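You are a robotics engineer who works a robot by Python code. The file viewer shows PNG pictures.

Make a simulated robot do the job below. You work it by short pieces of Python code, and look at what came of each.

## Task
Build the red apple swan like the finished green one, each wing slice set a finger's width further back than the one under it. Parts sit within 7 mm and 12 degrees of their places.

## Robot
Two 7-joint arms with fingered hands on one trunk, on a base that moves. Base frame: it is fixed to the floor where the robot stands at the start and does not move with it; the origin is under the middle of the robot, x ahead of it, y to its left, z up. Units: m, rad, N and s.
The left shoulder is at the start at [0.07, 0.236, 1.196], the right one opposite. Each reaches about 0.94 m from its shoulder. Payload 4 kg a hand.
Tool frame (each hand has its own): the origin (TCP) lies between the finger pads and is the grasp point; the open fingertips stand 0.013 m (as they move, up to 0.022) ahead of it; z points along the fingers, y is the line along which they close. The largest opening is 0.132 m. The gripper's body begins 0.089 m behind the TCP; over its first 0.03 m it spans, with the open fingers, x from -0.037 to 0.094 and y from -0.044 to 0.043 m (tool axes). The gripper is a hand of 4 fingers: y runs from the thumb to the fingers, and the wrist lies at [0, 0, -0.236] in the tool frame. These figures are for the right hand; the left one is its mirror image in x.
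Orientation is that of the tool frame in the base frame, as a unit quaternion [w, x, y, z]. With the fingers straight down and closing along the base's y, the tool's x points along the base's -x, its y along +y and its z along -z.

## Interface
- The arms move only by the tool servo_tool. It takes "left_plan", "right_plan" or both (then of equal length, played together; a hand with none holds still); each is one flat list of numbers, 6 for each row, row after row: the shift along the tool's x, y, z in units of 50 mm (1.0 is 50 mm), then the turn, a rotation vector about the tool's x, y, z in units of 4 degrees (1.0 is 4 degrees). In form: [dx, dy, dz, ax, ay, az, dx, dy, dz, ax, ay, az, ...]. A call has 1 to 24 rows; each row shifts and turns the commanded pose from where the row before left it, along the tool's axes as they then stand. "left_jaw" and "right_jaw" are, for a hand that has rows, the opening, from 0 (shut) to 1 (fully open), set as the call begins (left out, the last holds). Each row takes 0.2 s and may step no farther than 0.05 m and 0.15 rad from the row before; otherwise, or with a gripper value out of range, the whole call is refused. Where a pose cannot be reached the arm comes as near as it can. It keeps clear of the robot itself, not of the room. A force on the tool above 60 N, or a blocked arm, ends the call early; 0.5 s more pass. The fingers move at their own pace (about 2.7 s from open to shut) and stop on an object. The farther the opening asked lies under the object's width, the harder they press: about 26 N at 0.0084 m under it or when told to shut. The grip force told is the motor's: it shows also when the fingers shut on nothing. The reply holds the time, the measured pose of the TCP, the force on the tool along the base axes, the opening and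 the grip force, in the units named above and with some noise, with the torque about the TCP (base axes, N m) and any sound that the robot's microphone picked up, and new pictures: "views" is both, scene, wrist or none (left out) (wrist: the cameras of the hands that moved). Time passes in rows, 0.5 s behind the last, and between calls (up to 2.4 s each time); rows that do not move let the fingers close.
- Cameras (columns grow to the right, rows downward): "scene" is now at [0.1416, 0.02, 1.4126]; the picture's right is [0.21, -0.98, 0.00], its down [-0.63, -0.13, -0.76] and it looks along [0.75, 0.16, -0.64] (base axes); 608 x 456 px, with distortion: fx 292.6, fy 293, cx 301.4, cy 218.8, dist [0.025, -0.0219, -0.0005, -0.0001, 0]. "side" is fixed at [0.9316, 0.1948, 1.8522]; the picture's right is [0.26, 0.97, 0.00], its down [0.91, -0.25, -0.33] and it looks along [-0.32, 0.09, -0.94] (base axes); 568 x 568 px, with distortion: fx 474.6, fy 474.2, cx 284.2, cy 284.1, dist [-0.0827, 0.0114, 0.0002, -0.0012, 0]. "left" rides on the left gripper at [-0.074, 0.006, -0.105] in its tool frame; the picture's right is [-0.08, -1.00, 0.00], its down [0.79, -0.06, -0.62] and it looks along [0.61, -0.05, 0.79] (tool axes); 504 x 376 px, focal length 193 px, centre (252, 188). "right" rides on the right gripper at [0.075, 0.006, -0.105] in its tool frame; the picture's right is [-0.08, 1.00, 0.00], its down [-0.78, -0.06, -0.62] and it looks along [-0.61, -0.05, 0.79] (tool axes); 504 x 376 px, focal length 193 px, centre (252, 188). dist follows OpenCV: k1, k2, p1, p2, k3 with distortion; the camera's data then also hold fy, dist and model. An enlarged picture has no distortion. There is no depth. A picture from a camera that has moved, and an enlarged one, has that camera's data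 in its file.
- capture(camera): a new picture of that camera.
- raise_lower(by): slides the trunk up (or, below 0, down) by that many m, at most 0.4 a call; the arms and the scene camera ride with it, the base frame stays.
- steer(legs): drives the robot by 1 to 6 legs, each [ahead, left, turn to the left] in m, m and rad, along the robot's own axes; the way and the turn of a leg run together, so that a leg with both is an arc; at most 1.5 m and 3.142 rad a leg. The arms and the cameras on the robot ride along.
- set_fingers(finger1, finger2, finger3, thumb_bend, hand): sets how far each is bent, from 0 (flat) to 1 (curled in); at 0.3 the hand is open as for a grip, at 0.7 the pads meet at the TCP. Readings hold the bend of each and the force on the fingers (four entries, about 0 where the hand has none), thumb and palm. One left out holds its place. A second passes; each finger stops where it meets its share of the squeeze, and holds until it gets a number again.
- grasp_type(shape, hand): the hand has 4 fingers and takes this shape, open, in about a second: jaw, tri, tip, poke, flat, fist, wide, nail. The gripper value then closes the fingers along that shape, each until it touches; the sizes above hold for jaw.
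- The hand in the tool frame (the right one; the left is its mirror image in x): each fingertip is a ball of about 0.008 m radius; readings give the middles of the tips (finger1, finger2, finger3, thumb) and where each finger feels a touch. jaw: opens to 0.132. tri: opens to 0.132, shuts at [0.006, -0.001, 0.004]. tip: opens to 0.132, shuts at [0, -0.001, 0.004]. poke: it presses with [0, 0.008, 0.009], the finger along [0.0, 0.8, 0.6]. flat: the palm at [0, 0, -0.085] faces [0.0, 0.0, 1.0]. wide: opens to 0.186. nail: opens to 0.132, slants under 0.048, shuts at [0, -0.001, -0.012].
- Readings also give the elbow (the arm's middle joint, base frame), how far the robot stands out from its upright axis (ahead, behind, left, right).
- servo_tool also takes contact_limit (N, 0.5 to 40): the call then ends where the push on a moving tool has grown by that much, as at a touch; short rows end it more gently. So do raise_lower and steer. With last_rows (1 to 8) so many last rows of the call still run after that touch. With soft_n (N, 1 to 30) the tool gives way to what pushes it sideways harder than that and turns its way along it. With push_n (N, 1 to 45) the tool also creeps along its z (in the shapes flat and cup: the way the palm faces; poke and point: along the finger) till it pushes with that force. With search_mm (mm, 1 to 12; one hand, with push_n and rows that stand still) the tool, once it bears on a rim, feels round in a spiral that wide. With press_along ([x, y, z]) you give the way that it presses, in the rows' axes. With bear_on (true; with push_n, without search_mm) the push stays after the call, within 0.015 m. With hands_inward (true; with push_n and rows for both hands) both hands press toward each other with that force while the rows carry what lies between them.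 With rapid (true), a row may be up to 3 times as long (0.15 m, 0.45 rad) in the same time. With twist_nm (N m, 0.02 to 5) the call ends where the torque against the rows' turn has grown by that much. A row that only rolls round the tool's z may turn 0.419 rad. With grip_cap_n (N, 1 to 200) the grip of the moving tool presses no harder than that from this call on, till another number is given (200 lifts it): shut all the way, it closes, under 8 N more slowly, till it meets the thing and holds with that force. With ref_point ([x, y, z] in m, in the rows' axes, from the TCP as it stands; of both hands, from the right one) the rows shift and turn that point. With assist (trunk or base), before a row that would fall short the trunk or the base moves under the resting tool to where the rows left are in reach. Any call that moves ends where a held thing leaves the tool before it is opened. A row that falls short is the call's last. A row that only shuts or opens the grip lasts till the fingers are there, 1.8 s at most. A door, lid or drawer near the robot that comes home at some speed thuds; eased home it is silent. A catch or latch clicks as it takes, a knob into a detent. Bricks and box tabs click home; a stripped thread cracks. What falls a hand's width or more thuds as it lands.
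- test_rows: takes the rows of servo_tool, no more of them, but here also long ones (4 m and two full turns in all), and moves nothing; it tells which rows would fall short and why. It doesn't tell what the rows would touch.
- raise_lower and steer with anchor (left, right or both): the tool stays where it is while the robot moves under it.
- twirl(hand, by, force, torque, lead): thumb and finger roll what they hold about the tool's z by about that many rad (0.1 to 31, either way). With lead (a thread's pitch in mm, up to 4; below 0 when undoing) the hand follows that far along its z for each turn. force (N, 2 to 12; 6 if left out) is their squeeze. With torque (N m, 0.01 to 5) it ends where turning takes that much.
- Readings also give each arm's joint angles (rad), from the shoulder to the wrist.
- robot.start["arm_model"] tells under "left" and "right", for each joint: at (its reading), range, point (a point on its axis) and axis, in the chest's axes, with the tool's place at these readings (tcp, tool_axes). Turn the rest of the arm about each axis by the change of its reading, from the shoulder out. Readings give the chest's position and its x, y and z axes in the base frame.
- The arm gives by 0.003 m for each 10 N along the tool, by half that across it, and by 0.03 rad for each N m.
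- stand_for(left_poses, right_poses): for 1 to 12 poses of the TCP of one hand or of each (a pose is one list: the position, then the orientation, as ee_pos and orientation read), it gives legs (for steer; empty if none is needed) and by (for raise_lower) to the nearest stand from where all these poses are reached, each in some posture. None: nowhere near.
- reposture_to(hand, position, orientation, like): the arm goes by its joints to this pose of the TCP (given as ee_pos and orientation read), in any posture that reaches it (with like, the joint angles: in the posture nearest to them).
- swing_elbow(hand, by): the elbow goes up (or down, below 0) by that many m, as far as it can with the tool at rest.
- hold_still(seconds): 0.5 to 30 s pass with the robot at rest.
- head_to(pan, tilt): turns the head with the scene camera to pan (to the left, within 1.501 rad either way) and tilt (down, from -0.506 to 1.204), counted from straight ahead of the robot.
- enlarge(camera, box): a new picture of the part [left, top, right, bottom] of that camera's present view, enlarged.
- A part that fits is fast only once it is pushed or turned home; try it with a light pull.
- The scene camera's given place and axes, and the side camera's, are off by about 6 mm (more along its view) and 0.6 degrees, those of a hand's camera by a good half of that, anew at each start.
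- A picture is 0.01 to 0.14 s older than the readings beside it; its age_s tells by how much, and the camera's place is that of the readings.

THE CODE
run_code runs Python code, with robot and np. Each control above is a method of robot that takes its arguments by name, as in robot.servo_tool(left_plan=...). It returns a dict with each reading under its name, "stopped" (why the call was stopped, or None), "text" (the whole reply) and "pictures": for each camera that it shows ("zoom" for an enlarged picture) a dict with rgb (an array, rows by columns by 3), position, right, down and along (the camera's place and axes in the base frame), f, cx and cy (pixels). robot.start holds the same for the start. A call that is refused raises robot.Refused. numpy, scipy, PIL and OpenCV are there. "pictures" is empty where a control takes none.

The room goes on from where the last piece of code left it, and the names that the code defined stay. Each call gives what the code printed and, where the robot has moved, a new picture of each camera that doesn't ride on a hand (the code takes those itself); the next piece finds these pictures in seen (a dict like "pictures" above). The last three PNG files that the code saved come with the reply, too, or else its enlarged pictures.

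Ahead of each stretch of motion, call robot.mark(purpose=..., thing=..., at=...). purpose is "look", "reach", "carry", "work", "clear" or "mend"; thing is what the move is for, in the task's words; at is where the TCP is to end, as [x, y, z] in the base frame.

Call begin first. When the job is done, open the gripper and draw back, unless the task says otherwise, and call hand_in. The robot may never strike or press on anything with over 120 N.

Request:
begin()

```text
The code runs in /workdir/runs/start0.
time_s: 0.0
left_ee_pos: [0.4476, 0.4328, 1.1443]
left_orientation: [-0.001, 0.0, 1.0, -0.001]
left_contact_force: [0.3, -0.3, 0.1]
left_ft_torque: [0.0, -0.02, -0.02]
left_grip_width: 0.1318
left_grasp_force: 0.0
left_shape: jaw
left_bend: [0.3, 0.3, 0.3, 0.3]
left_finger forces: [0.0, 0.0, 0.0, 0.0, 0.0, 0.0]
left_fingertips: [[-0.023, 0.074, 0.0055], [-0.0002, 0.0743, 0.0048], [0.0232, 0.0739, 0.0049], [0.0, -0.0755, 0.0048]]
left_joint angles: [-0.141, 2.494, 0.182, 1.798, -1.241, 0.866, -2.599]
left_elbow: [0.1412, 0.4415, 1.4682]
right_ee_pos: [0.4088, -0.0439, 1.1143]
right_orientation: [0.0, -0.001, 1.0, -0.001]
right_contact_force: [-0.6, -1.4, -0.7]
right_ft_torque: [-0.03, 0.03, 0.0]
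right_grip_width: 0.1321
right_grasp_force: 0.0
right_shape: jaw
right_bend: [0.3, 0.3, 0.3, 0.3]
right_finger forces: [0.0, 0.0, 0.0, 0.0, 0.0, 0.0]
right_fingertips: [[0.0227, 0.0742, 0.0052], [-0.0009, 0.0742, 0.0055], [-0.023, 0.0734, 0.006], [0.0003, -0.0745, 0.0038]]
right_joint angles: [2.295, 0.36, -1.658, 1.967, -1.459, 0.688, 1.618]
right_elbow: [0.3224, -0.3303, 1.4171]
trunk travel left (down, up): [-0.675, 0.265]
robot x, y, heading: [0.0001, -0.0008, -0.0]
stands out: [0.549, 0.288, 0.521, 0.387]
chest position: [0.0037, 0.0019, 1.1956]
chest axes: [[1.0, 0.0, -0.0028], [0.0, 1.0, -0.0011], [0.0028, 0.0011, 1.0]]
head pan, tilt: [0.208, 0.698]
at 0 s; pictures: scene, side
```

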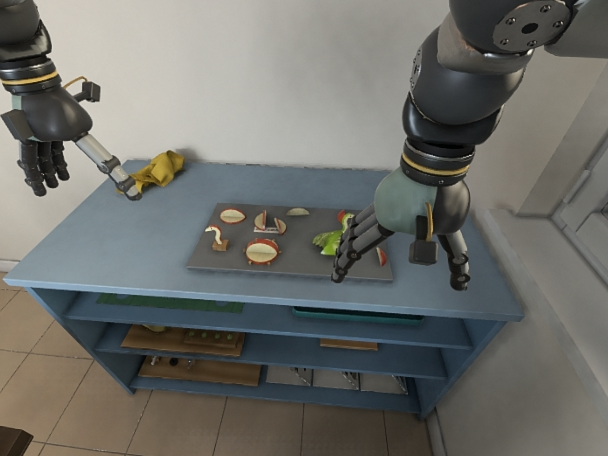

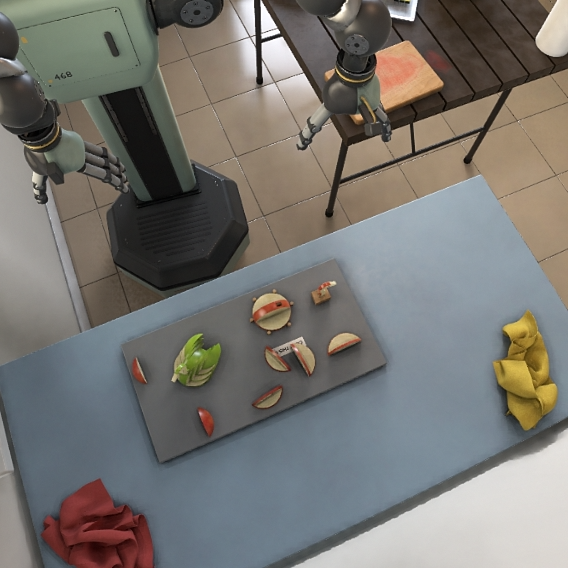

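```python
from PIL import Image
import os, cv2
print(robot.start.keys())
for k,p in robot.start['pictures'].items():
    print(k,{a:(b if a!='rgb' else b.shape) for a,b in p.items()})
def save(p,name,scale=1):
    im=Image.fromarray(p['rgb'] if isinstance(p,dict) else p)
    if scale!=1: im=im.resize((int(im.width*scale),int(im.height*scale)),Image.LANCZOS)
    im.save(name)
Z={}
def zoom(cam,box,name):
    r=robot.enlarge(camera=cam,box=box)
    p=r['pictures']['zoom']; Z[name]=p
    save(p,name+'.png')
    print(name,{a:(b if a!='rgb' else b.shape) for a,b in p.items()})
    return p
zoom('side',[110,240,400,480],'s_all')
zoom('side',[235,265,375,405],'s_red')
zoom('side',[150,315,245,410],'s_green')
```

```text
dict_keys(['stopped', 'text', 'time_s', 'left_ee_pos', 'left_orientation', 'left_contact_force', 'left_ft_torque', 'left_grip_width', 'left_grasp_force', 'left_shape', 'left_bend', 'left_finger forces', 'left_fingertips', 'left_joint angles', 'left_elbow', 'right_ee_pos', 'right_orientation', 'right_contact_force', 'right_ft_torque', 'right_grip_width', 'right_grasp_force', 'right_shape', 'right_bend', 'right_finger forces', 'right_fingertips', 'right_joint angles', 'right_elbow', 'trunk travel left (down, up)', 'robot x, y, heading', 'stands out', 'chest position', 'chest axes', 'head pan, tilt', 'pictures', 'arm_model'])
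scene {'position': array([0.1416, 0.02  , 1.4126]), 'right': array([ 2.055e-01, -9.787e-01,  5.000e-04]), 'down': array([-0.6309, -0.1329, -0.7644]), 'along': array([ 0.7482,  0.1567, -0.6447]), 'f': 292.6, 'cx': 301.4, 'cy': 218.8, 'fy': 293.0, 'dist': array([ 0.025 , -0.0219, -0.0005, -0.0001,  0.    ]), 'model': 'radial', 'age_s': 0.027, 'rgb': (456, 608, 3)}
right {'position': array([ 0.3342, -0.0403,  1.2193]), 'right': array([ 7.84e-02,  9.97e-01, -6.00e-04]), 'down': array([ 0.7865, -0.0614,  0.6146]), 'along': array([ 0.6126, -0.0486, -0.7888]), 'f': 193.1, 'cx': 252.0, 'cy': 188.0, 'age_s': 0.024, 'rgb': (376, 504, 3)}
left {'position': array([0.523 , 0.4403, 1.2515]), 'right': array([ 0.0765, -0.9971,  0.0029]), 'down': array([-0.7835, -0.0583,  0.6186]), 'along': array([-0.6167, -0.0496, -0.7857]), 'f': 193.1, 'cx': 252.0, 'cy': 188.0, 'age_s': 0.034, 'rgb': (376, 504, 3)}
side {'position': array([0.9316, 0.1948, 1.8522]), 'right': array([0.2599, 0.9656, 0.    ]), 'down': array([ 0.9121, -0.2455, -0.3284]), 'along': array([-0.3171,  0.0854, -0.9445]), 'f': 474.6, 'cx': 284.2, 'cy': 284.1, 'fy': 474.2, 'dist': array([-0.0827,  0.0114,  0.0002, -0.0012,  0.    ]), 'model': 'radial', 'age_s': 0.041, 'rgb': (568, 568, 3)}
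s_all {'position': array([0.9316, 0.1948, 1.8522]), 'right': array([0.2599, 0.9656, 0.    ]), 'down': array([ 0.9121, -0.2455, -0.3284]), 'along': array([-0.3171,  0.0854, -0.9445]), 'f': 909.0, 'cx': 341.5, 'cy': 134.2, 'age_s': 0.041, 'rgb': (568, 568, 3)}
s_red {'position': array([0.9316, 0.1948, 1.8522]), 'right': array([0.2599, 0.9656, 0.    ]), 'down': array([ 0.9121, -0.2455, -0.3284]), 'along': array([-0.3171,  0.0854, -0.9445]), 'f': 1908.4, 'cx': 199.0, 'cy': 77.0, 'age_s': 0.041, 'rgb': (568, 568, 3)}
s_green {'position': array([0.9316, 0.1948, 1.8522]), 'right': array([0.2599, 0.9656, 0.    ]), 'down': array([ 0.9121, -0.2455, -0.3284]), 'along': array([-0.3171,  0.0854, -0.9445]), 'f': 2792.3, 'cx': 798.4, 'cy': -182.1, 'age_s': 0.041, 'rgb': (568, 568, 3)}
at 0 s; pictures: s_all.png, s_red.png, s_green.png
```

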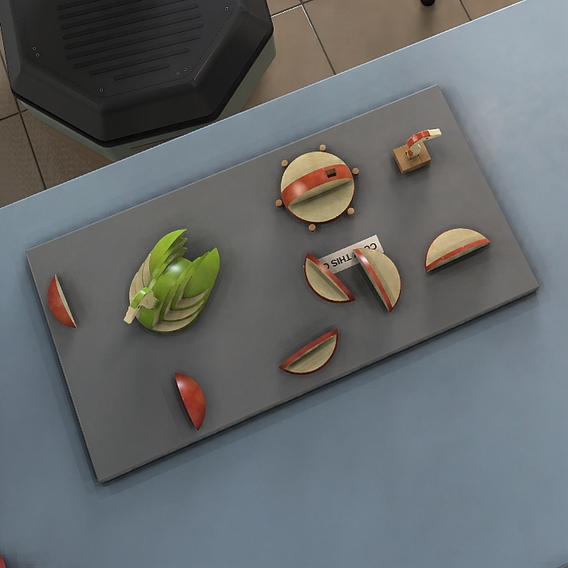

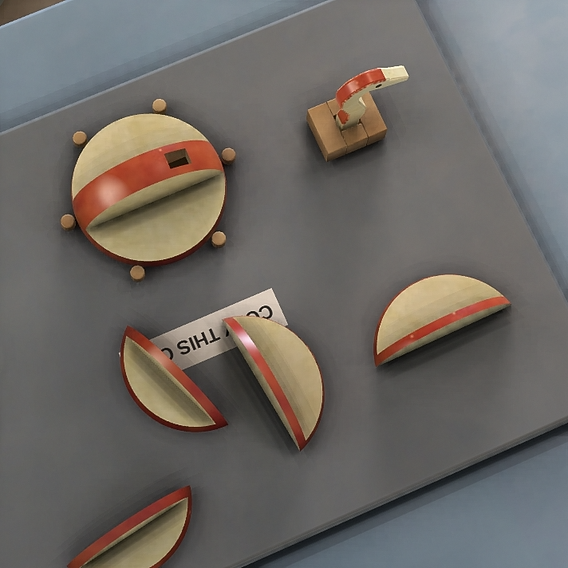

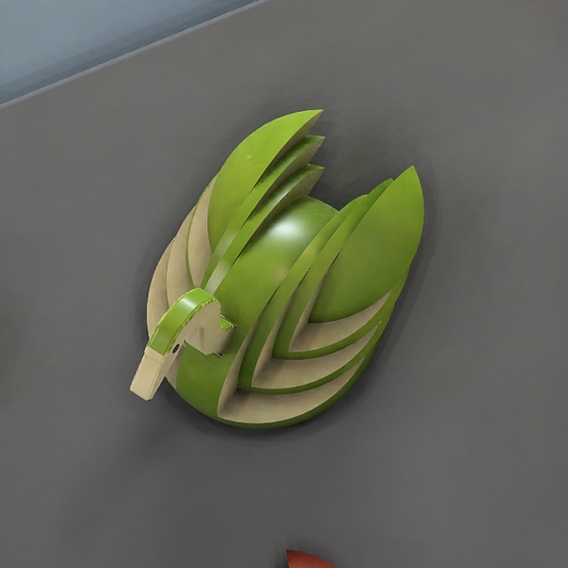

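```python
zoom('scene',[195,190,315,290],'c_red')
zoom('scene',[300,190,400,290],'c_green')
S0=robot.start['pictures']
both=np.vstack([S0['left']['rgb'],S0['right']['rgb']])
save(both,'hands.png',1.5)
print(robot.start['arm_model'])
```

```text
c_red {'position': array([0.1416, 0.02  , 1.4126]), 'right': array([ 2.055e-01, -9.787e-01,  5.000e-04]), 'down': array([-0.6309, -0.1329, -0.7644]), 'along': array([ 0.7482,  0.1567, -0.6447]), 'f': 1332.7, 'cx': 514.5, 'cy': 130.7, 'age_s': 0.027, 'rgb': (454, 608, 3)}
c_green {'position': array([0.1416, 0.02  , 1.4126]), 'right': array([ 2.055e-01, -9.787e-01,  5.000e-04]), 'down': array([-0.6309, -0.1329, -0.7644]), 'along': array([ 0.7482,  0.1567, -0.6447]), 'f': 1332.7, 'cx': 83.0, 'cy': 130.7, 'age_s': 0.027, 'rgb': (454, 608, 3)}
{'left': {'at': [-0.14207, 2.49425, 0.18186, 1.79804, -1.24058, 0.86586, -2.59914], 'range': [[-1.15192, 2.96706], [-0.40143, 2.56563], [-2.56563, 2.56563], [0.03491, 2.51327], [-1.46608, 1.46608], [-2.00713, 2.00713], [-3.00197, 3.00197]], 'point': [[0.0666, 0.1609, 0.0006], [0.0666, 0.2342, 0.0007], [0.0781, 0.2969, 0.0831], [0.1361, 0.4388, 0.2745], [0.4095, 0.3788, 0.2407], [0.4406, 0.4301, 0.1901], [0.4408, 0.4301, 0.1351]], 'axis': [[0.0, -1.0, -0.0011], [0.9903, 0.0002, -0.1388], [-0.1107, -0.6022, -0.7907], [0.0969, 0.7852, -0.6116], [-0.3307, -0.5542, -0.7639], [-0.8566, 0.5159, -0.0034], [-0.0047, -0.0012, 1.0]], 'slides': [False, False, False, False, False, False, False], 'tcp': [0.4417, 0.4303, -0.0462], 'tool_axes': [[-1.0, -0.0003, -0.0047], [-0.0003, 1.0, 0.0012], [0.0047, 0.0012, -1.0]]}, 'right': {'at': [2.29441, 0.36024, -1.65771, 1.96768, -1.45997, 0.68818, 1.61705], 'range': [[-1.15192, 2.96706], [-0.40143, 2.56563], [-2.56563, 2.56563], [0.03491, 2.51327], [-1.46608, 1.46608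], [-2.00713, 2.00713], [-3.00197, 3.00197]], 'point': [[0.0666, -0.1636, 0.0003], [0.0666, -0.2369, 0.0002], [0.1395, -0.2737, 0.0649], [0.3196, -0.3303, 0.2213], [0.3508, -0.0501, 0.2179], [0.4008, -0.0477, 0.1574], [0.401, -0.0477, 0.1024]], 'axis': [[0.0, -1.0, -0.0011], [0.6642, 0.0008, -0.7475], [0.6995, -0.3532, 0.6212], [-0.6388, 0.0804, 0.7651], [0.7689, 0.0345, 0.6384], [-0.0459, 0.9989, 0.0013], [0.0042, 0.0015, -1.0]], 'slides': [False, False, False, False, False, False, False], 'tcp': [0.4018, -0.0474, -0.0789], 'tool_axes': [[-1.0, 0.0004, -0.0042], [0.0004, 1.0, 0.0015], [0.0042, 0.0015, -1.0]]}}
at 0 s; pictures: c_red.png, c_green.png, hands.png
```

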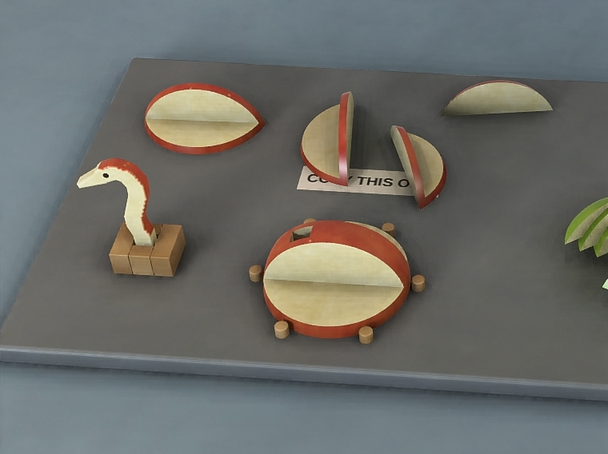

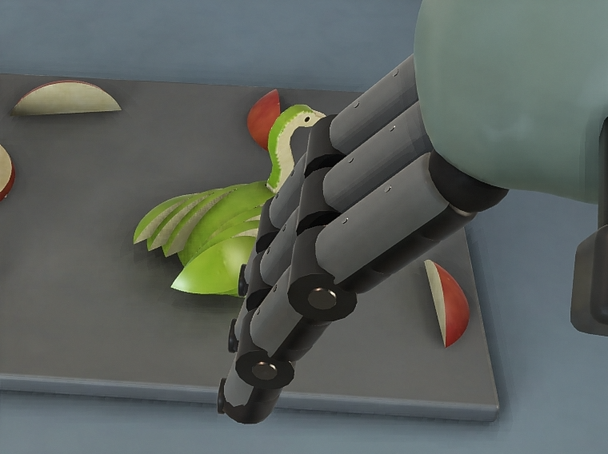

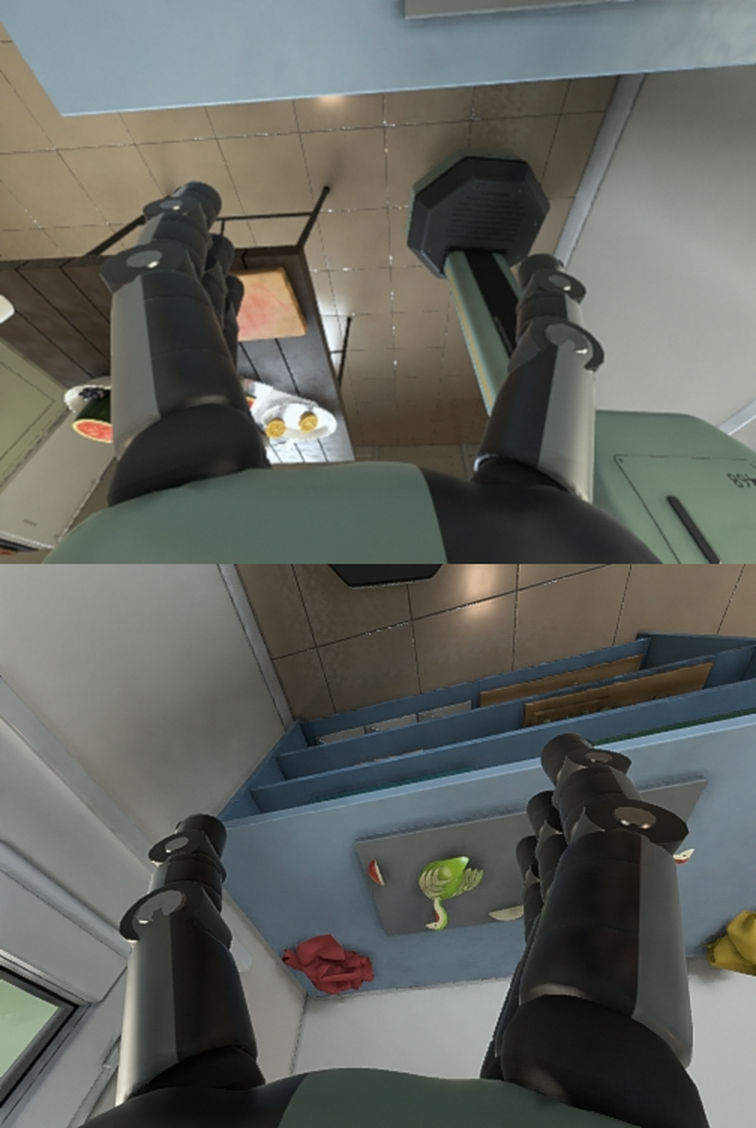

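```python
zoom('side',[230,270,325,365],'s_body')
zoom('side',[245,325,340,420],'s_mid')
zoom('side',[290,265,385,360],'s_neck')
```

```text
s_body {'position': array([0.9316, 0.1948, 1.8522]), 'right': array([0.2599, 0.9656, 0.    ]), 'down': array([ 0.9121, -0.2455, -0.3284]), 'along': array([-0.3171,  0.0854, -0.9445]), 'f': 2827.4, 'cx': 323.7, 'cy': 84.1, 'age_s': 0.041, 'rgb': (568, 568, 3)}
s_mid {'position': array([0.9316, 0.1948, 1.8522]), 'right': array([0.2599, 0.9656, 0.    ]), 'down': array([ 0.9121, -0.2455, -0.3284]), 'along': array([-0.3171,  0.0854, -0.9445]), 'f': 2802.2, 'cx': 234.0, 'cy': -241.9, 'age_s': 0.041, 'rgb': (568, 568, 3)}
s_neck {'position': array([0.9316, 0.1948, 1.8522]), 'right': array([0.2599, 0.9656, 0.    ]), 'down': array([ 0.9121, -0.2455, -0.3284]), 'along': array([-0.3171,  0.0854, -0.9445]), 'f': 2817.3, 'cx': -34.6, 'cy': 114.1, 'age_s': 0.041, 'rgb': (568, 568, 3)}
at 0 s; pictures: s_body.png, s_mid.png, s_neck.png
```

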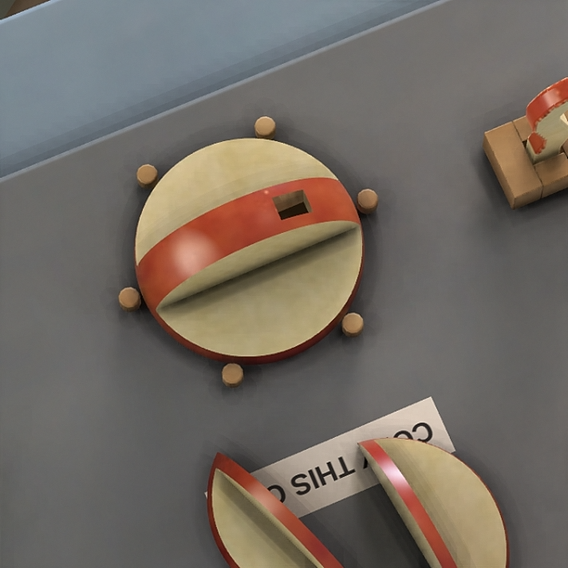

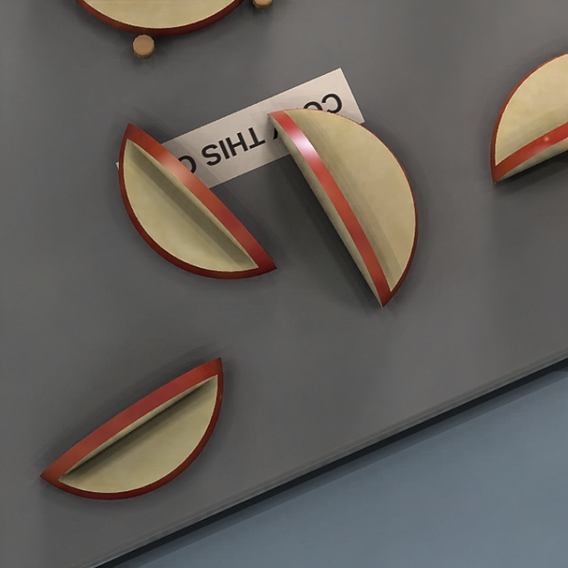

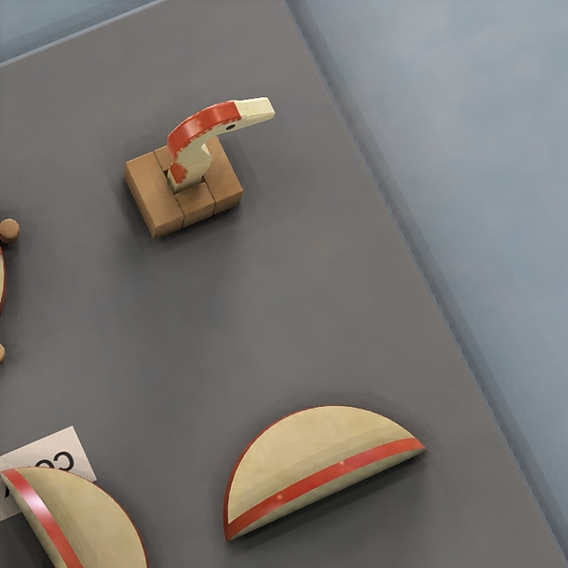

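```python
zoom('side',[120,345,220,445],'s_small')
zoom('scene',[195,200,295,275],'c_red2')
zoom('right',[240,160,335,250],'r_green')
```

```text
s_small {'position': array([0.9316, 0.1948, 1.8522]), 'right': array([0.2599, 0.9656, 0.    ]), 'down': array([ 0.9121, -0.2455, -0.3284]), 'along': array([-0.3171,  0.0854, -0.9445]), 'f': 2618.1, 'cx': 922.3, 'cy': -337.0, 'age_s': 0.041, 'rgb': (568, 568, 3)}
c_red2 {'position': array([0.1416, 0.02  , 1.4126]), 'right': array([ 2.055e-01, -9.787e-01,  5.000e-04]), 'down': array([-0.6309, -0.1329, -0.7644]), 'along': array([ 0.7482,  0.1567, -0.6447]), 'f': 1775.9, 'cx': 645.3, 'cy': 113.7, 'age_s': 0.027, 'rgb': (454, 608, 3)}
r_green {'position': array([ 0.3342, -0.0403,  1.2193]), 'right': array([ 7.84e-02,  9.97e-01, -6.00e-04]), 'down': array([ 0.7865, -0.0614,  0.6146]), 'along': array([ 0.6126, -0.0486, -0.7888]), 'f': 806.6, 'cx': 103.7, 'cy': 117.0, 'age_s': 0.024, 'rgb': (376, 504, 3)}
at 0 s; pictures: s_small.png, c_red2.png, r_green.png
```

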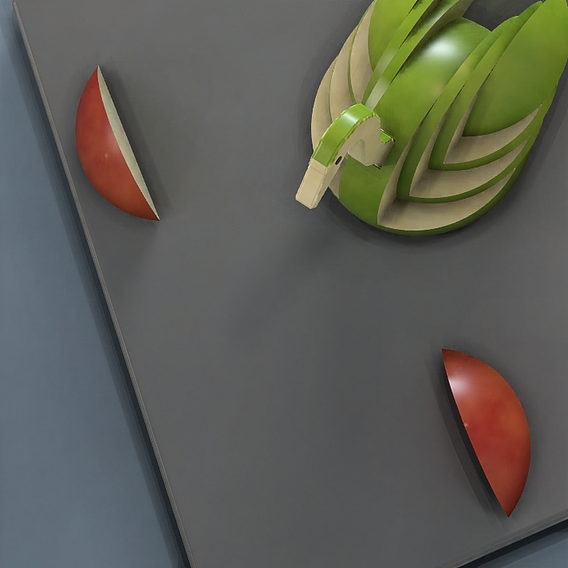

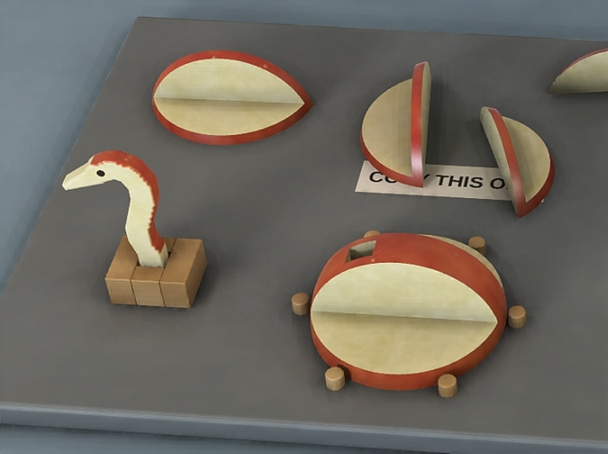

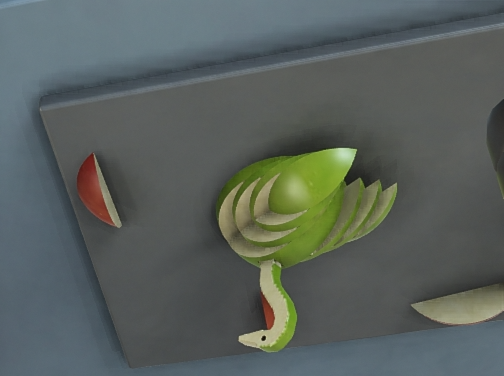

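```python
def ray(p,u,v):
    if 'dist' in p and p.get('dist') is not None:
        K=np.array([[p['f'],0,p['cx']],[0,p.get('fy',p['f']),p['cy']],[0,0,1]])
        x,y=cv2.undistortPoints(np.array([[[u,v]]],float),K,np.array(p['dist']))[0,0]
    else:
        x=(u-p['cx'])/p['f']; y=(v-p['cy'])/p['f']
    d=np.array(p['along'])+x*np.array(p['right'])+y*np.array(p['down'])
    return np.array(p['position']),d/np.linalg.norm(d)
def proj(p,X):
    X=np.atleast_2d(X)-np.array(p['position'])
    c=np.stack([X@np.array(p['right']),X@np.array(p['down']),X@np.array(p['along'])],1)
    if 'dist' in p and p.get('dist') is not None:
        K=np.array([[p['f'],0,p['cx']],[0,p.get('fy',p['f']),p['cy']],[0,0,1]])
        return cv2.projectPoints(c,np.zeros(3),np.zeros(3),K,np.array(p['dist']))[0][:,0]
    return np.stack([p['cx']+p['f']*c[:,0]/c[:,2],p['cy']+p['f']*c[:,1]/c[:,2]],1)
def tri(*obs):
    A=np.zeros((3,3));b=np.zeros(3);rs=[]
    for p,u,v in obs:
        if isinstance(p,str): p=Z[p]
        o,d=ray(p,u,v);M=np.eye(3)-np.outer(d,d);A+=M;b+=M@o;rs.append((o,M))
    X=np.linalg.solve(A,b)
    return X,[round(float(np.linalg.norm(M@(X-o)))*1000,1) for o,M in rs]
def onz(p,u,v,z):
    if isinstance(p,str): p=Z[p]
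    o,d=ray(p,u,v);return o+d*(z-o[2])/d[2]
np.set_printoptions(precision=4,suppress=True,linewidth=160)
pts={
'board farleft':[('s_all',539,287),('c_red2',137,17)],
'board nearright':[('s_all',26,250),('c_green',497,405),('r_green',40,108)],
'peg near+y':[('s_body',265,125),('c_red2',335,373)],
'peg near-y':[('s_body',146,173),('c_red2',448,380)],
'peg +y':[('s_body',368,199),('c_red2',300,298)],
'peg -y':[('s_body',129,297),('c_red2',518,311)],
'peg far-y':[('s_body',232,373),('c_red2',477,240)],
'label near +y':[('s_body',431,397),('c_red2',355,191)],
'beak':[('s_neck',273,106),('c_red2',63,183)],
'L1 tip+y':[('s_neck',426,449),('c_red2',153,93)],
'L1 tip-y':[('s_neck',227,541),('c_red2',313,101)],
'L2 near':[('s_mid',269,113),('c_red2',423,186)],
'M1 near':[('s_mid',129,124),('c_red2',519,217)],
'S1 near':[('s_small',98,66),('c_green',446,347),('r_green',94,153)],
'S1 far':[('s_small',159,220),('c_green',426,260),('r_green',120,228)],
'M2 +y':[('s_mid',220,358),('c_green',11,114)],
'M2 -y':[('s_mid',41,476),('c_green',121,110)],
'green tip R':[('s_green',322,110),('c_green',171,288),('r_green',357,149)],
'green tip L':[('s_green',413,165),('c_green',133,241),('r_green',397,183)],
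}
for k,o in pts.items(): print(k,*tri(*o))
```

```text
board farleft [0.8253 0.4457 0.8427] [5.6, 5.6]
board nearright [ 0.63   -0.1015  0.8315] [5.3, 6.3, 3.7]
peg near+y [0.6054 0.2557 0.8461] [4.8, 4.8]
peg near-y [0.6117 0.2081 0.8456] [4.8, 4.8]
peg +y [0.6435 0.2853 0.8465] [4.7, 4.7]
peg -y [0.6563 0.1901 0.8454] [5.3, 5.3]
peg far-y [0.6942 0.2195 0.8468] [5.3, 5.3]
label near +y [0.7205 0.2876 0.8407] [5.3, 5.3]
beak [0.6396 0.3837 0.9002] [4.5, 4.5]
L1 tip+y [0.7636 0.4085 0.8461] [5.4, 5.4]
L1 tip-y [0.7765 0.3291 0.8438] [5.7, 5.7]
L2 near [0.7299 0.2573 0.8412] [5.8, 5.8]
M1 near [0.72   0.2071 0.8397] [5.5, 5.5]
S1 near [ 0.6665 -0.0732  0.8323] [5.1, 6.6, 2.8]
S1 far [ 0.7322 -0.0606  0.8342] [6.0, 6.8, 2.1]
M2 +y [0.8105 0.2164 0.8414] [6.5, 6.5]
M2 -y [0.833  0.145  0.8387] [6.5, 6.5]
green tip R [0.6598 0.0839 0.8525] [3.7, 7.2, 4.4]
green tip L [0.6891 0.1114 0.8545] [4.0, 7.9, 5.2]
at 0 s; pictures: none, as the robot has not moved
```

```python
zoom('scene',[320,180,480,300],'c_rh')
zoom('scene',[0,95,160,215],'c_lh')
zoom('side',[10,100,140,230],'s_rh')
```

```text
c_rh {'position': array([0.1416, 0.02  , 1.4126]), 'right': array([ 0.2055, -0.9787,  0.0005]), 'down': array([-0.6309, -0.1329, -0.7644]), 'along': array([ 0.7482,  0.1567, -0.6447]), 'f': 1111.4, 'cx': -68.6, 'cy': 146.9, 'age_s': 0.027, 'rgb': (454, 608, 3)}
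c_lh {'position': array([0.1416, 0.02  , 1.4126]), 'right': array([ 0.2055, -0.9787,  0.0005]), 'down': array([-0.6309, -0.1329, -0.7644]), 'along': array([ 0.7482,  0.1567, -0.6447]), 'f': 1100.2, 'cx': 1135.7, 'cy': 466.5, 'age_s': 0.027, 'rgb': (454, 608, 3)}
s_rh {'position': array([0.9316, 0.1948, 1.8522]), 'right': array([0.2599, 0.9656, 0.    ]), 'down': array([ 0.9121, -0.2455, -0.3284]), 'along': array([-0.3171,  0.0854, -0.9445]), 'f': 1929.4, 'cx': 1158.6, 'cy': 784.6, 'age_s': 0.041, 'rgb': (568, 568, 3)}
at 0 s; pictures: c_rh.png, c_lh.png, s_rh.png
```

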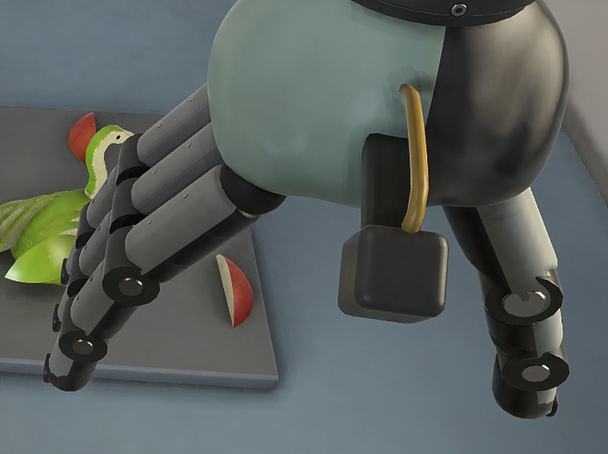

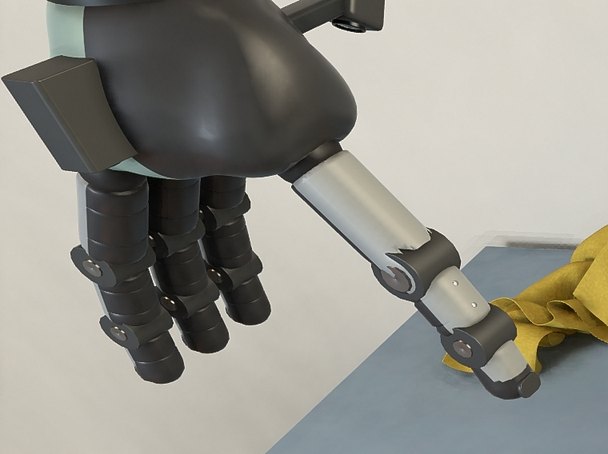

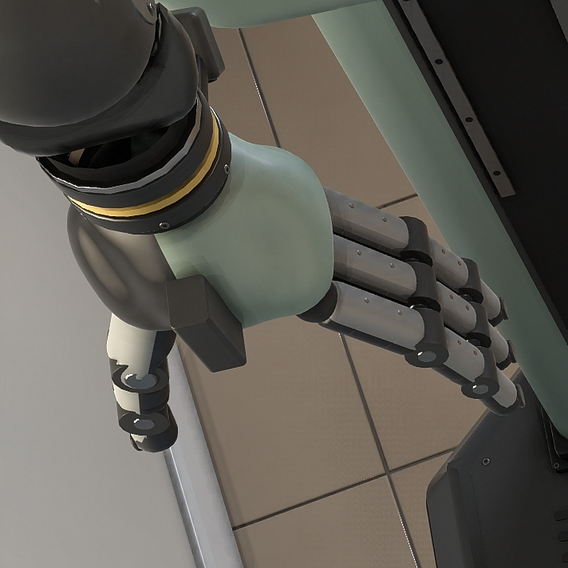

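```python
from scipy.spatial.transform import Rotation as Rot
from PIL import ImageDraw
def qR(q): return Rot.from_quat([q[1],q[2],q[3],q[0]]).as_matrix()
def Rq(R):
    q=Rot.from_matrix(R).as_quat(); return [q[3],q[0],q[1],q[2]]
st=robot.start
def tips(r,h):
    R=qR(r[h+'_orientation']);return np.array(r[h+'_ee_pos'])+np.array(r[h+'_fingertips'])@R.T
def circ(p,X,rad,dr,col,sc=1):
    uv=proj(p,X); 
    for x,u in zip(np.atleast_2d(X),uv):
        d=(x-p['position'])@p['along']; r=rad*p['f']/d*sc; u=u*sc
        dr.ellipse([u[0]-r,u[1]-r,u[0]+r,u[1]+r],outline=col)
zoom('side',[285,85,405,175],'s_lh')
for n,h in [('c_rh','right'),('c_lh','left'),('s_rh','right'),('s_lh','left')]:
    p=Z[n];im=Image.fromarray(p['rgb']).resize((p['rgb'].shape[1]*2,p['rgb'].shape[0]*2),Image.LANCZOS);dr=ImageDraw.Draw(im)
    circ(p,tips(st,h),0.008,dr,'red',2); print(n,proj(p,tips(st,h)))
    globals()['im_'+n]=im
a=Image.new('RGB',(1216,1000));a.paste(im_c_rh.crop((0,450,1216,908)),(0,0));a.paste(im_c_lh.crop((0,380,1216,908)),(0,460));a.save('o1.png')
a=Image.new('RGB',(1136,1100));a.paste(im_s_rh.crop((0,500,1136,1000)),(0,0));a.paste(im_s_lh.crop((0,300,1136,900)),(0,500));a.save('o2.png')
```

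```text
s_lh {'position': array([0.9316, 0.1948, 1.8522]), 'right': array([0.2599, 0.9656, 0.    ]), 'down': array([ 0.9121, -0.2455, -0.3284]), 'along': array([-0.3171,  0.0854, -0.9445]), 'f': 2197.6, 'cx': -4.1, 'cy': 1009.0, 'age_s': 0.041, 'rgb': (568, 568, 3)}
c_rh [[ 48.438  370.781 ]
 [ 56.6006 319.7874]
 [ 65.7016 276.7391]
 [498.4134 387.5673]]
c_lh [[234.1753 328.0312]
 [190.0556 354.4696]
 [143.8459 385.4587]
 [493.1196 396.2407]]
s_rh [[484.7221 306.8169]
 [493.005  351.6311]
 [499.2357 394.9637]
 [151.1252 424.7584]]
s_lh [[466.7576 327.165 ]
 [448.6334 278.0289]
 [428.21   230.1493]
 [ 77.2466 362.1474]]
at 0 s; pictures: s_lh.png, o1.png, o2.png
```

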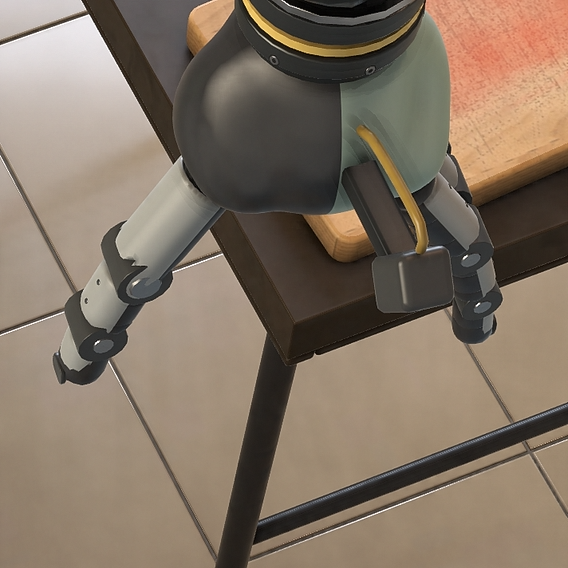

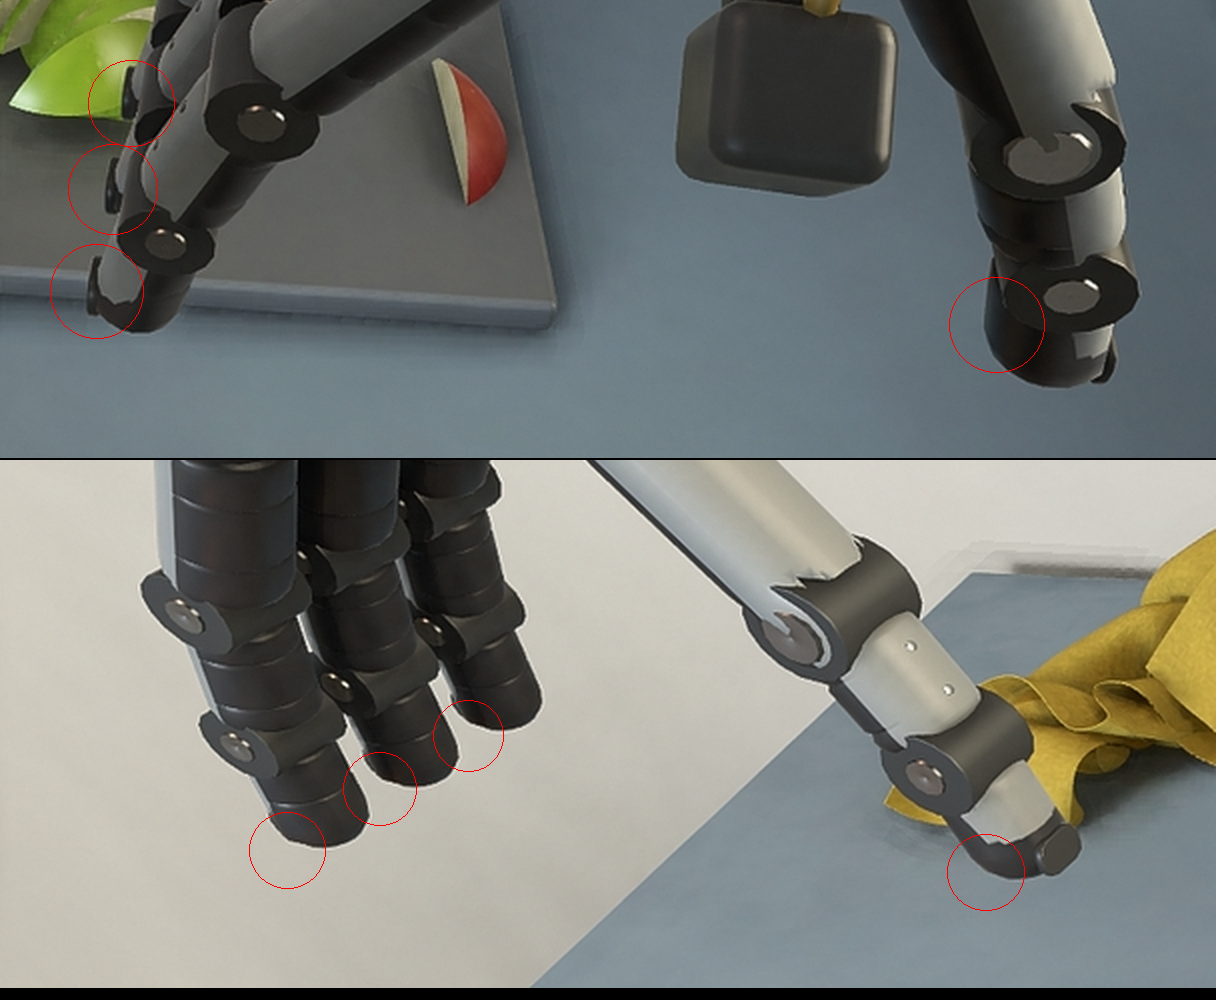

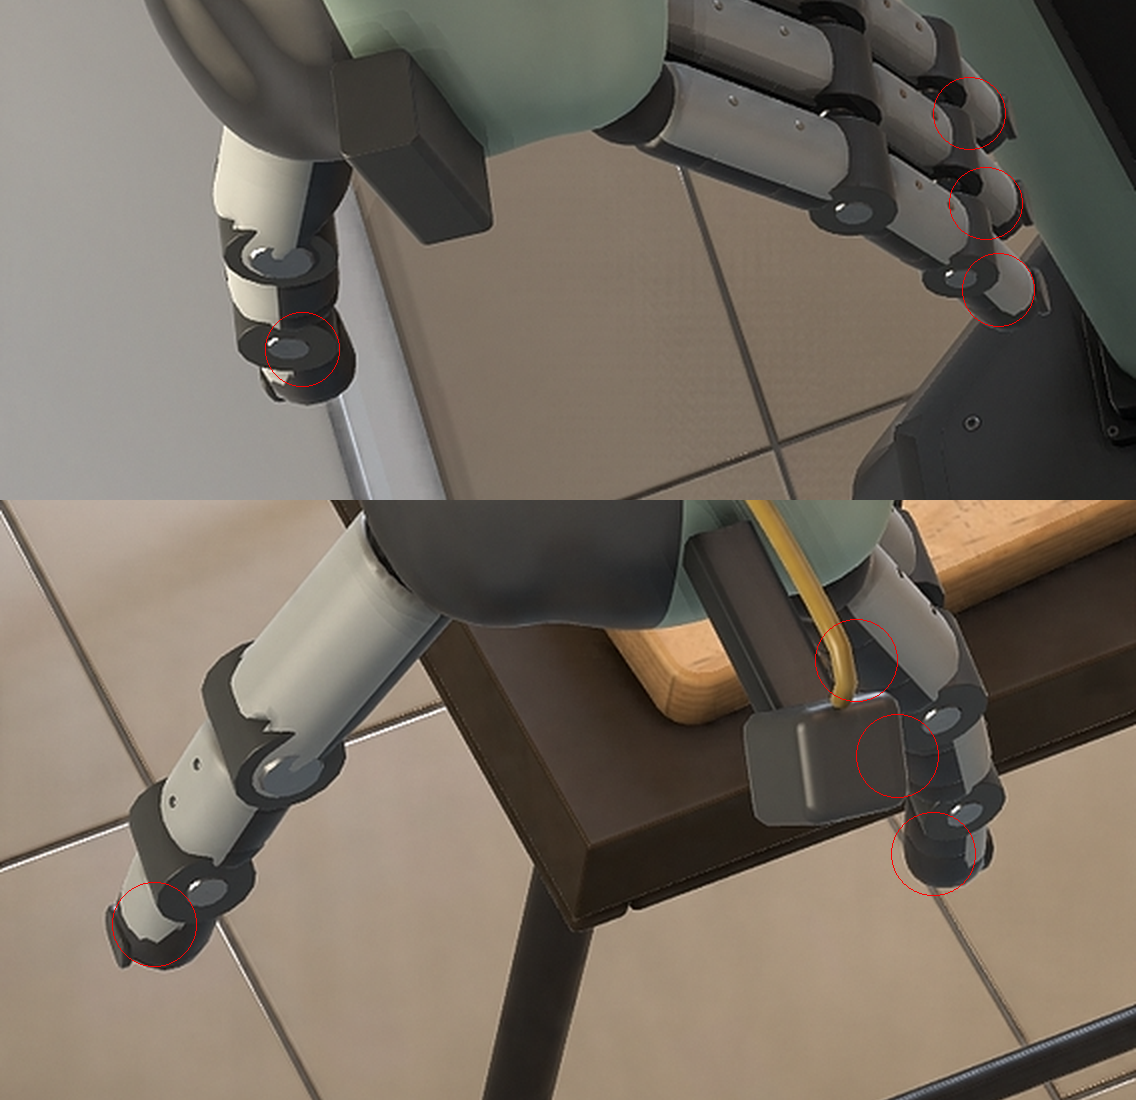

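```python
from scipy.optimize import least_squares
CAMOF={}
def camof(n): return {'s':'side','c':'scene','r':'right','l':'left'}[n[0]]
COR={k:np.zeros(6) for k in ['side','scene','right','left']}
def corr(p,c):
    R=np.stack([p['right'],p['down'],p['along']],1)
    U,_,Vt=np.linalg.svd(R);R=U@Vt
    q=dict(p);q['position']=np.array(p['position'])+R@c[:3]
    R2=R@Rot.from_rotvec(c[3:]).as_matrix()
    q['right'],q['down'],q['along']=R2.T
    return q
def C(n): return corr(Z[n],COR[camof(n)])
tr=tips(st,'right');tl=tips(st,'left')
known=[('c_rh',71.5,367.5,tr[0]),('c_rh',525,392,tr[3]),('c_lh',162.5,362.5,tl[2]),('c_lh',207.5,332.5,tl[1]),('c_lh',251,306,tl[0]),('c_lh',509,379,tl[3]),
('s_rh',501.5,395,tr[2]),('s_rh',156.5,431.5,tr[3]),('s_lh',82.5,362.5,tl[3]),('s_lh',472.5,323.5,tl[0])]
def BA(pts,known,planar=[],verbose=True):
    names=list(pts);cams=list(COR)
    X0=np.array([tri(*[(C(n),u,v) for n,u,v in pts[k]])[0] for k in names])
    def res(x,det=False):
        cor={c:x[6*i:6*i+6] for i,c in enumerate(cams)};X=x[24:].reshape(-1,3);r=[];cache={}
        def cc(n):
            if n not in cache: cache[n]=corr(Z[n],cor[camof(n)])
            return cache[n]
        for c in cams:
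            s=0.004 if c in('side','scene') else 0.0022; a=0.007 if c in('side','scene') else 0.004
            r+=list(cor[c][:3]/s)+list(cor[c][3:]/a)
        for k,P in zip(names,X):
            for n,u,v in pts[k]:
                e=proj(cc(n),P)[0]-[u,v]; r+=list(e/1.5)
                if det and np.linalg.norm(e)>2.5: print('  res',k,n,e)
        for n,u,v,P in known:
            e=proj(cc(n),P)[0]-[u,v]; r+=list(e/4)
            if det: print('  known',n,e)
        for g in planar:
            zs=np.array([X[names.index(k),2] for k in g]); r+=list((zs-zs.mean())/0.0005)
        return np.array(r)
    x0=np.concatenate([np.concatenate([COR[c] for c in cams]),X0.ravel()])
    s=least_squares(res,x0,loss='soft_l1',x_scale=0.001)
    res(s.x,verbose)
    for i,c in enumerate(cams): COR[c]=s.x[6*i:6*i+6]; print(c,COR[c])
    P=dict(zip(names,s.x[24:].reshape(-1,3)))
    if verbose:
        for k in P: print(k,P[k])
    return P
pts['board nearright']=[('s_all',26,250),('c_green',497,405),('r_green',40,108)]
P=BA(pts,known,[['peg near+y','peg near-y','peg +y','peg -y','peg far-y'],['board farleft','board nearright','label near +y','S1 near','S1 far','M2 +y','M2 -y']])
```

```text
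known c_rh [-2.2576 -3.2092]
  known c_rh [-1.1662 -5.0661]
  known c_lh [-1.2317  2.3345]
  known c_lh [-0.1293  1.9196]
  known c_lh [0.3789 2.5313]
  known c_lh [1.6304 0.6072]
  known s_rh [1.6325 2.6687]
  known s_rh [-1.102 -2.953]
  known s_lh [-0.5721 -0.2593]
  known s_lh [-0.0807  2.3402]
side [ 0.0005 -0.0001  0.0017  0.0006 -0.0033  0.0025]
scene [-0.006   0.0015  0.003  -0.0048 -0.0045 -0.0118]
right [ 0.0015  0.0023  0.0066 -0.0018  0.0022  0.0006]
left [ 0. -0.  0.  0.  0. -0.]
board farleft [0.8194 0.4495 0.8345]
board nearright [ 0.6286 -0.098   0.8346]
peg near+y [0.6005 0.2577 0.8411]
peg near-y [0.6072 0.2101 0.8412]
peg +y [0.6385 0.2876 0.8411]
peg -y [0.652  0.1923 0.8411]
peg far-y [0.6898 0.222  0.8413]
label near +y [0.7158 0.2903 0.8345]
beak [0.6341 0.3866 0.893 ]
L1 tip+y [0.7586 0.4123 0.8373]
L1 tip-y [0.7718 0.3324 0.8363]
L2 near [0.7253 0.2601 0.8352]
M1 near [0.7156 0.2097 0.8346]
S1 near [ 0.6648 -0.0701  0.8346]
S1 far [ 0.7301 -0.0573  0.8349]
M2 +y [0.8063 0.2197 0.8347]
M2 -y [0.8292 0.1483 0.8345]
green tip R [0.6579 0.0853 0.8531]
green tip L [0.687  0.1129 0.8548]
at 0 s; pictures: none, as the robot has not moved
```

```python
from scipy.ndimage import gaussian_filter, map_coordinates
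zoom('scene',[215,195,315,270],'c_red3'); zoom('scene',[300,200,400,275],'c_green2')
# geometry: ellipsoid (a,b,c) centred at the origin; ledge at w=h0 (rel. centre), wall at v=w0; slice k corner at (w0+k*t, h0+k*t)
G=dict(a=0.042,b=0.042,c=0.042,w0=0.009,h0=0.003,t=0.0055,tw=0.0055,hb=0.006)
def rotz(t): return np.array([[np.cos(t),-np.sin(t),0],[np.sin(t),np.cos(t),0],[0,0,1]])
def arcs(G,vc,wc,n=40):
    a,b,c=G['a'],G['b'],G['c']
    L=a*np.sqrt(1-(vc/b)**2-(wc/c)**2)
    s=np.sqrt(1-(wc/c)**2);t0=np.arcsin(vc/b/s);th=np.linspace(t0,np.pi-t0,n)
    fl=np.stack([a*s*np.cos(th),b*s*np.sin(th),np.full(n,wc)],1)
    s=np.sqrt(1-(vc/b)**2);t0=np.arcsin(wc/c/s);th=np.linspace(t0,np.pi-t0,n)
    wl=np.stack([a*s*np.cos(th),np.full(n,vc),c*s*np.sin(th)],1)
    ln=np.stack([np.linspace(-L,L,n),np.full(n,vc),np.full(n,wc)],1)
    return fl,wl,ln
def corner(G,k): return G['w0']+k*G['tw'],G['h0']+k*G['t']
def part_local(G,k):
    # returns curves and convex boxes (ellipsoid frame), and the origin of the part in this frame
    B=1
    if k=='body':
        fl,wl,ln=arcs(G,*corner(G,0));m=np.array([1,-1,1])
        s=np.sqrt(1-(G['hb']/G['c'])**2);th=np.linspace(0,2*np.pi,80)
        bot=np.stack([G['a']*s*np.cos(th),G['b']*s*np.sin(th),np.full(80,-G['hb'])],1)
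        return [fl,wl,fl*m,wl*m,ln,ln*m,bot],[((-B,-B,-G['hb']),(B,B,G['h0'])),((-B,-G['w0'],-G['hb']),(B,G['w0'],B))],np.array([0,0,-G['hb']]),[1,1,1,1,0,0,0]
    v,w=corner(G,k);cur=list(arcs(G,v,w));use=[1,1,1]
    if k<2:
        v2,w2=corner(G,k+1);cur+=list(arcs(G,v2,w2));use+=[1,1,0]
        bx=[((-B,v,w),(B,v2,B)),((-B,v,w),(B,B,w2))]
    else: bx=[((-B,v,w),(B,B,B))]
    return cur,bx,np.array([0,v,w]),use
def part(G,k,pos,R):
    cur,bx,o,use=part_local(G,k)
    return dict(cur=[(c-o)@R.T+pos for c in cur],bx=bx,R=R,cen=pos-R@o,ax=np.array([G['a'],G['b'],G['c']]),use=use,k=k)
def hit(pt,O,D):
    o=(O-pt['cen'])@pt['R'];d=D@pt['R'];oo=o/pt['ax'];dd=d/pt['ax']
    A=(dd*dd).sum(-1);Bq=(dd*oo).sum(-1);Cq=(oo*oo).sum(-1)-1;disc=Bq*Bq-A*Cq
    ok=disc>0;sq=np.sqrt(np.maximum(disc,0));t0=(-Bq-sq)/A;t1=(-Bq+sq)/A;best=np.full(len(D),np.inf)
    for lo,hi in pt['bx']:
        with np.errstate(divide='ignore',invalid='ignore'):
            ta=(np.array(lo)-o)/d;tb=(np.array(hi)-o)/d
        tn=np.maximum(np.minimum(ta,tb).max(-1),t0);tf=np.minimum(np.maximum(ta,tb).min(-1),t1)
        best=np.where(ok&(tn<tf)&(tn<best),tn,best)
    return best
def visible(p,X,parts):
    O=np.array(p['position']);D=X-O;L=np.linalg.norm(D,axis=1);D=D/L[:,None];v=np.ones(len(X),bool)
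    for pt in parts: v&=hit(pt,O,D)>L-0.0004
    return v
def overlay(n,parts,name=None,sc=2,col=(0,255,255),crop=None):
    p=C(n);im=Image.fromarray(p['rgb']);im=im.resize((im.width*sc,im.height*sc),Image.LANCZOS);dr=ImageDraw.Draw(im)
    for pt in parts:
        for c in pt['cur']:
            v=visible(p,c,parts);uv=(proj(p,c)+PO)*sc
            for (x,y),vv in zip(uv,v):
                if vv: dr.ellipse([x-1,y-1,x+1,y+1],fill=col)
    if crop: im=im.crop([c*sc for c in crop])
    if name: im.save(name)
    return im
PO=0.0
ZB=0.8345
def pose_from(A,B,side):
    A=np.array(A);B=np.array(B);d=(B-A)*side;return [*((A+B)/2)[:2],np.arctan2(d[1],d[0])]
def oz(n,u,v,z=None): return onz(C(n),u,v,ZB if z is None else z)
# part frame: x along the length, y toward the skin side, origin at the middle of the outer corner line
PS={'body':['body',0.6455,0.240,np.radians(98)],
'L1':[0,*pose_from(oz('s_neck',227,541),oz('s_neck',426,449),1)],
'L2':[0,*pose_from(oz('s_mid',269,113),oz('s_mid',383,308),1)],
'M1':[1,*pose_from(oz('s_mid',129,124),oz('s_mid',277,268),-1)],
'M2':[1,*pose_from(oz('s_mid',220,358),oz('s_mid',41,476),1)],
'S1':[2,*pose_from(oz('s_small',98,66),oz('s_small',159,220),-1)],
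'S2':[2,*pose_from(oz('s_small',443,349),oz('s_small',510,517),1)]}
def scene_parts(G,PS): return [part(G,v[0],np.array([v[1],v[2],ZB]),rotz(v[3])) for v in PS.values()]
print(PS)
parts=scene_parts(G,PS)
overlay('s_red',parts,'o1.png');overlay('c_red3',parts,'o2.png');overlay('s_small',parts,'o3.png')
```

```text
c_red3 {'position': array([0.1416, 0.02  , 1.4126]), 'right': array([ 0.2055, -0.9787,  0.0005]), 'down': array([-0.6309, -0.1329, -0.7644]), 'along': array([ 0.7482,  0.1567, -0.6447]), 'f': 1775.9, 'cx': 524.2, 'cy': 144.1, 'age_s': 0.027, 'rgb': (454, 608, 3)}
c_green2 {'position': array([0.1416, 0.02  , 1.4126]), 'right': array([ 0.2055, -0.9787,  0.0005]), 'down': array([-0.6309, -0.1329, -0.7644]), 'along': array([ 0.7482,  0.1567, -0.6447]), 'f': 1775.9, 'cx': 9.6, 'cy': 113.7, 'age_s': 0.027, 'rgb': (454, 608, 3)}
{'body': ['body', 0.6455, 0.24, np.float64(1.710422666954443)], 'L1': [0, np.float64(0.7648032930165163), np.float64(0.37280910200502126), np.float64(1.736075622886686)], 'L2': [0, np.float64(0.7647615393209612), np.float64(0.27064569823501683), np.float64(0.2554442989631395)], 'M1': [1, np.float64(0.7481211389253848), np.float64(0.22881186774959056), np.float64(-2.6073468337747006)], 'M2': [1, np.float64(0.8177092001012681), np.float64(0.18408540894711006), np.float64(-1.2587043326031506)], 'S1': [2, np.float64(0.697241911485748), np.float64(-0.06368607070666332), np.float64(-2.943584269804518)], 'S2': [2, np.float64(0.8379872528035454), np.float64(0.04402194547873506), np.float64(0.17642331103721035)]}
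at 0 s; pictures: o1.png, o2.png, o3.png
```

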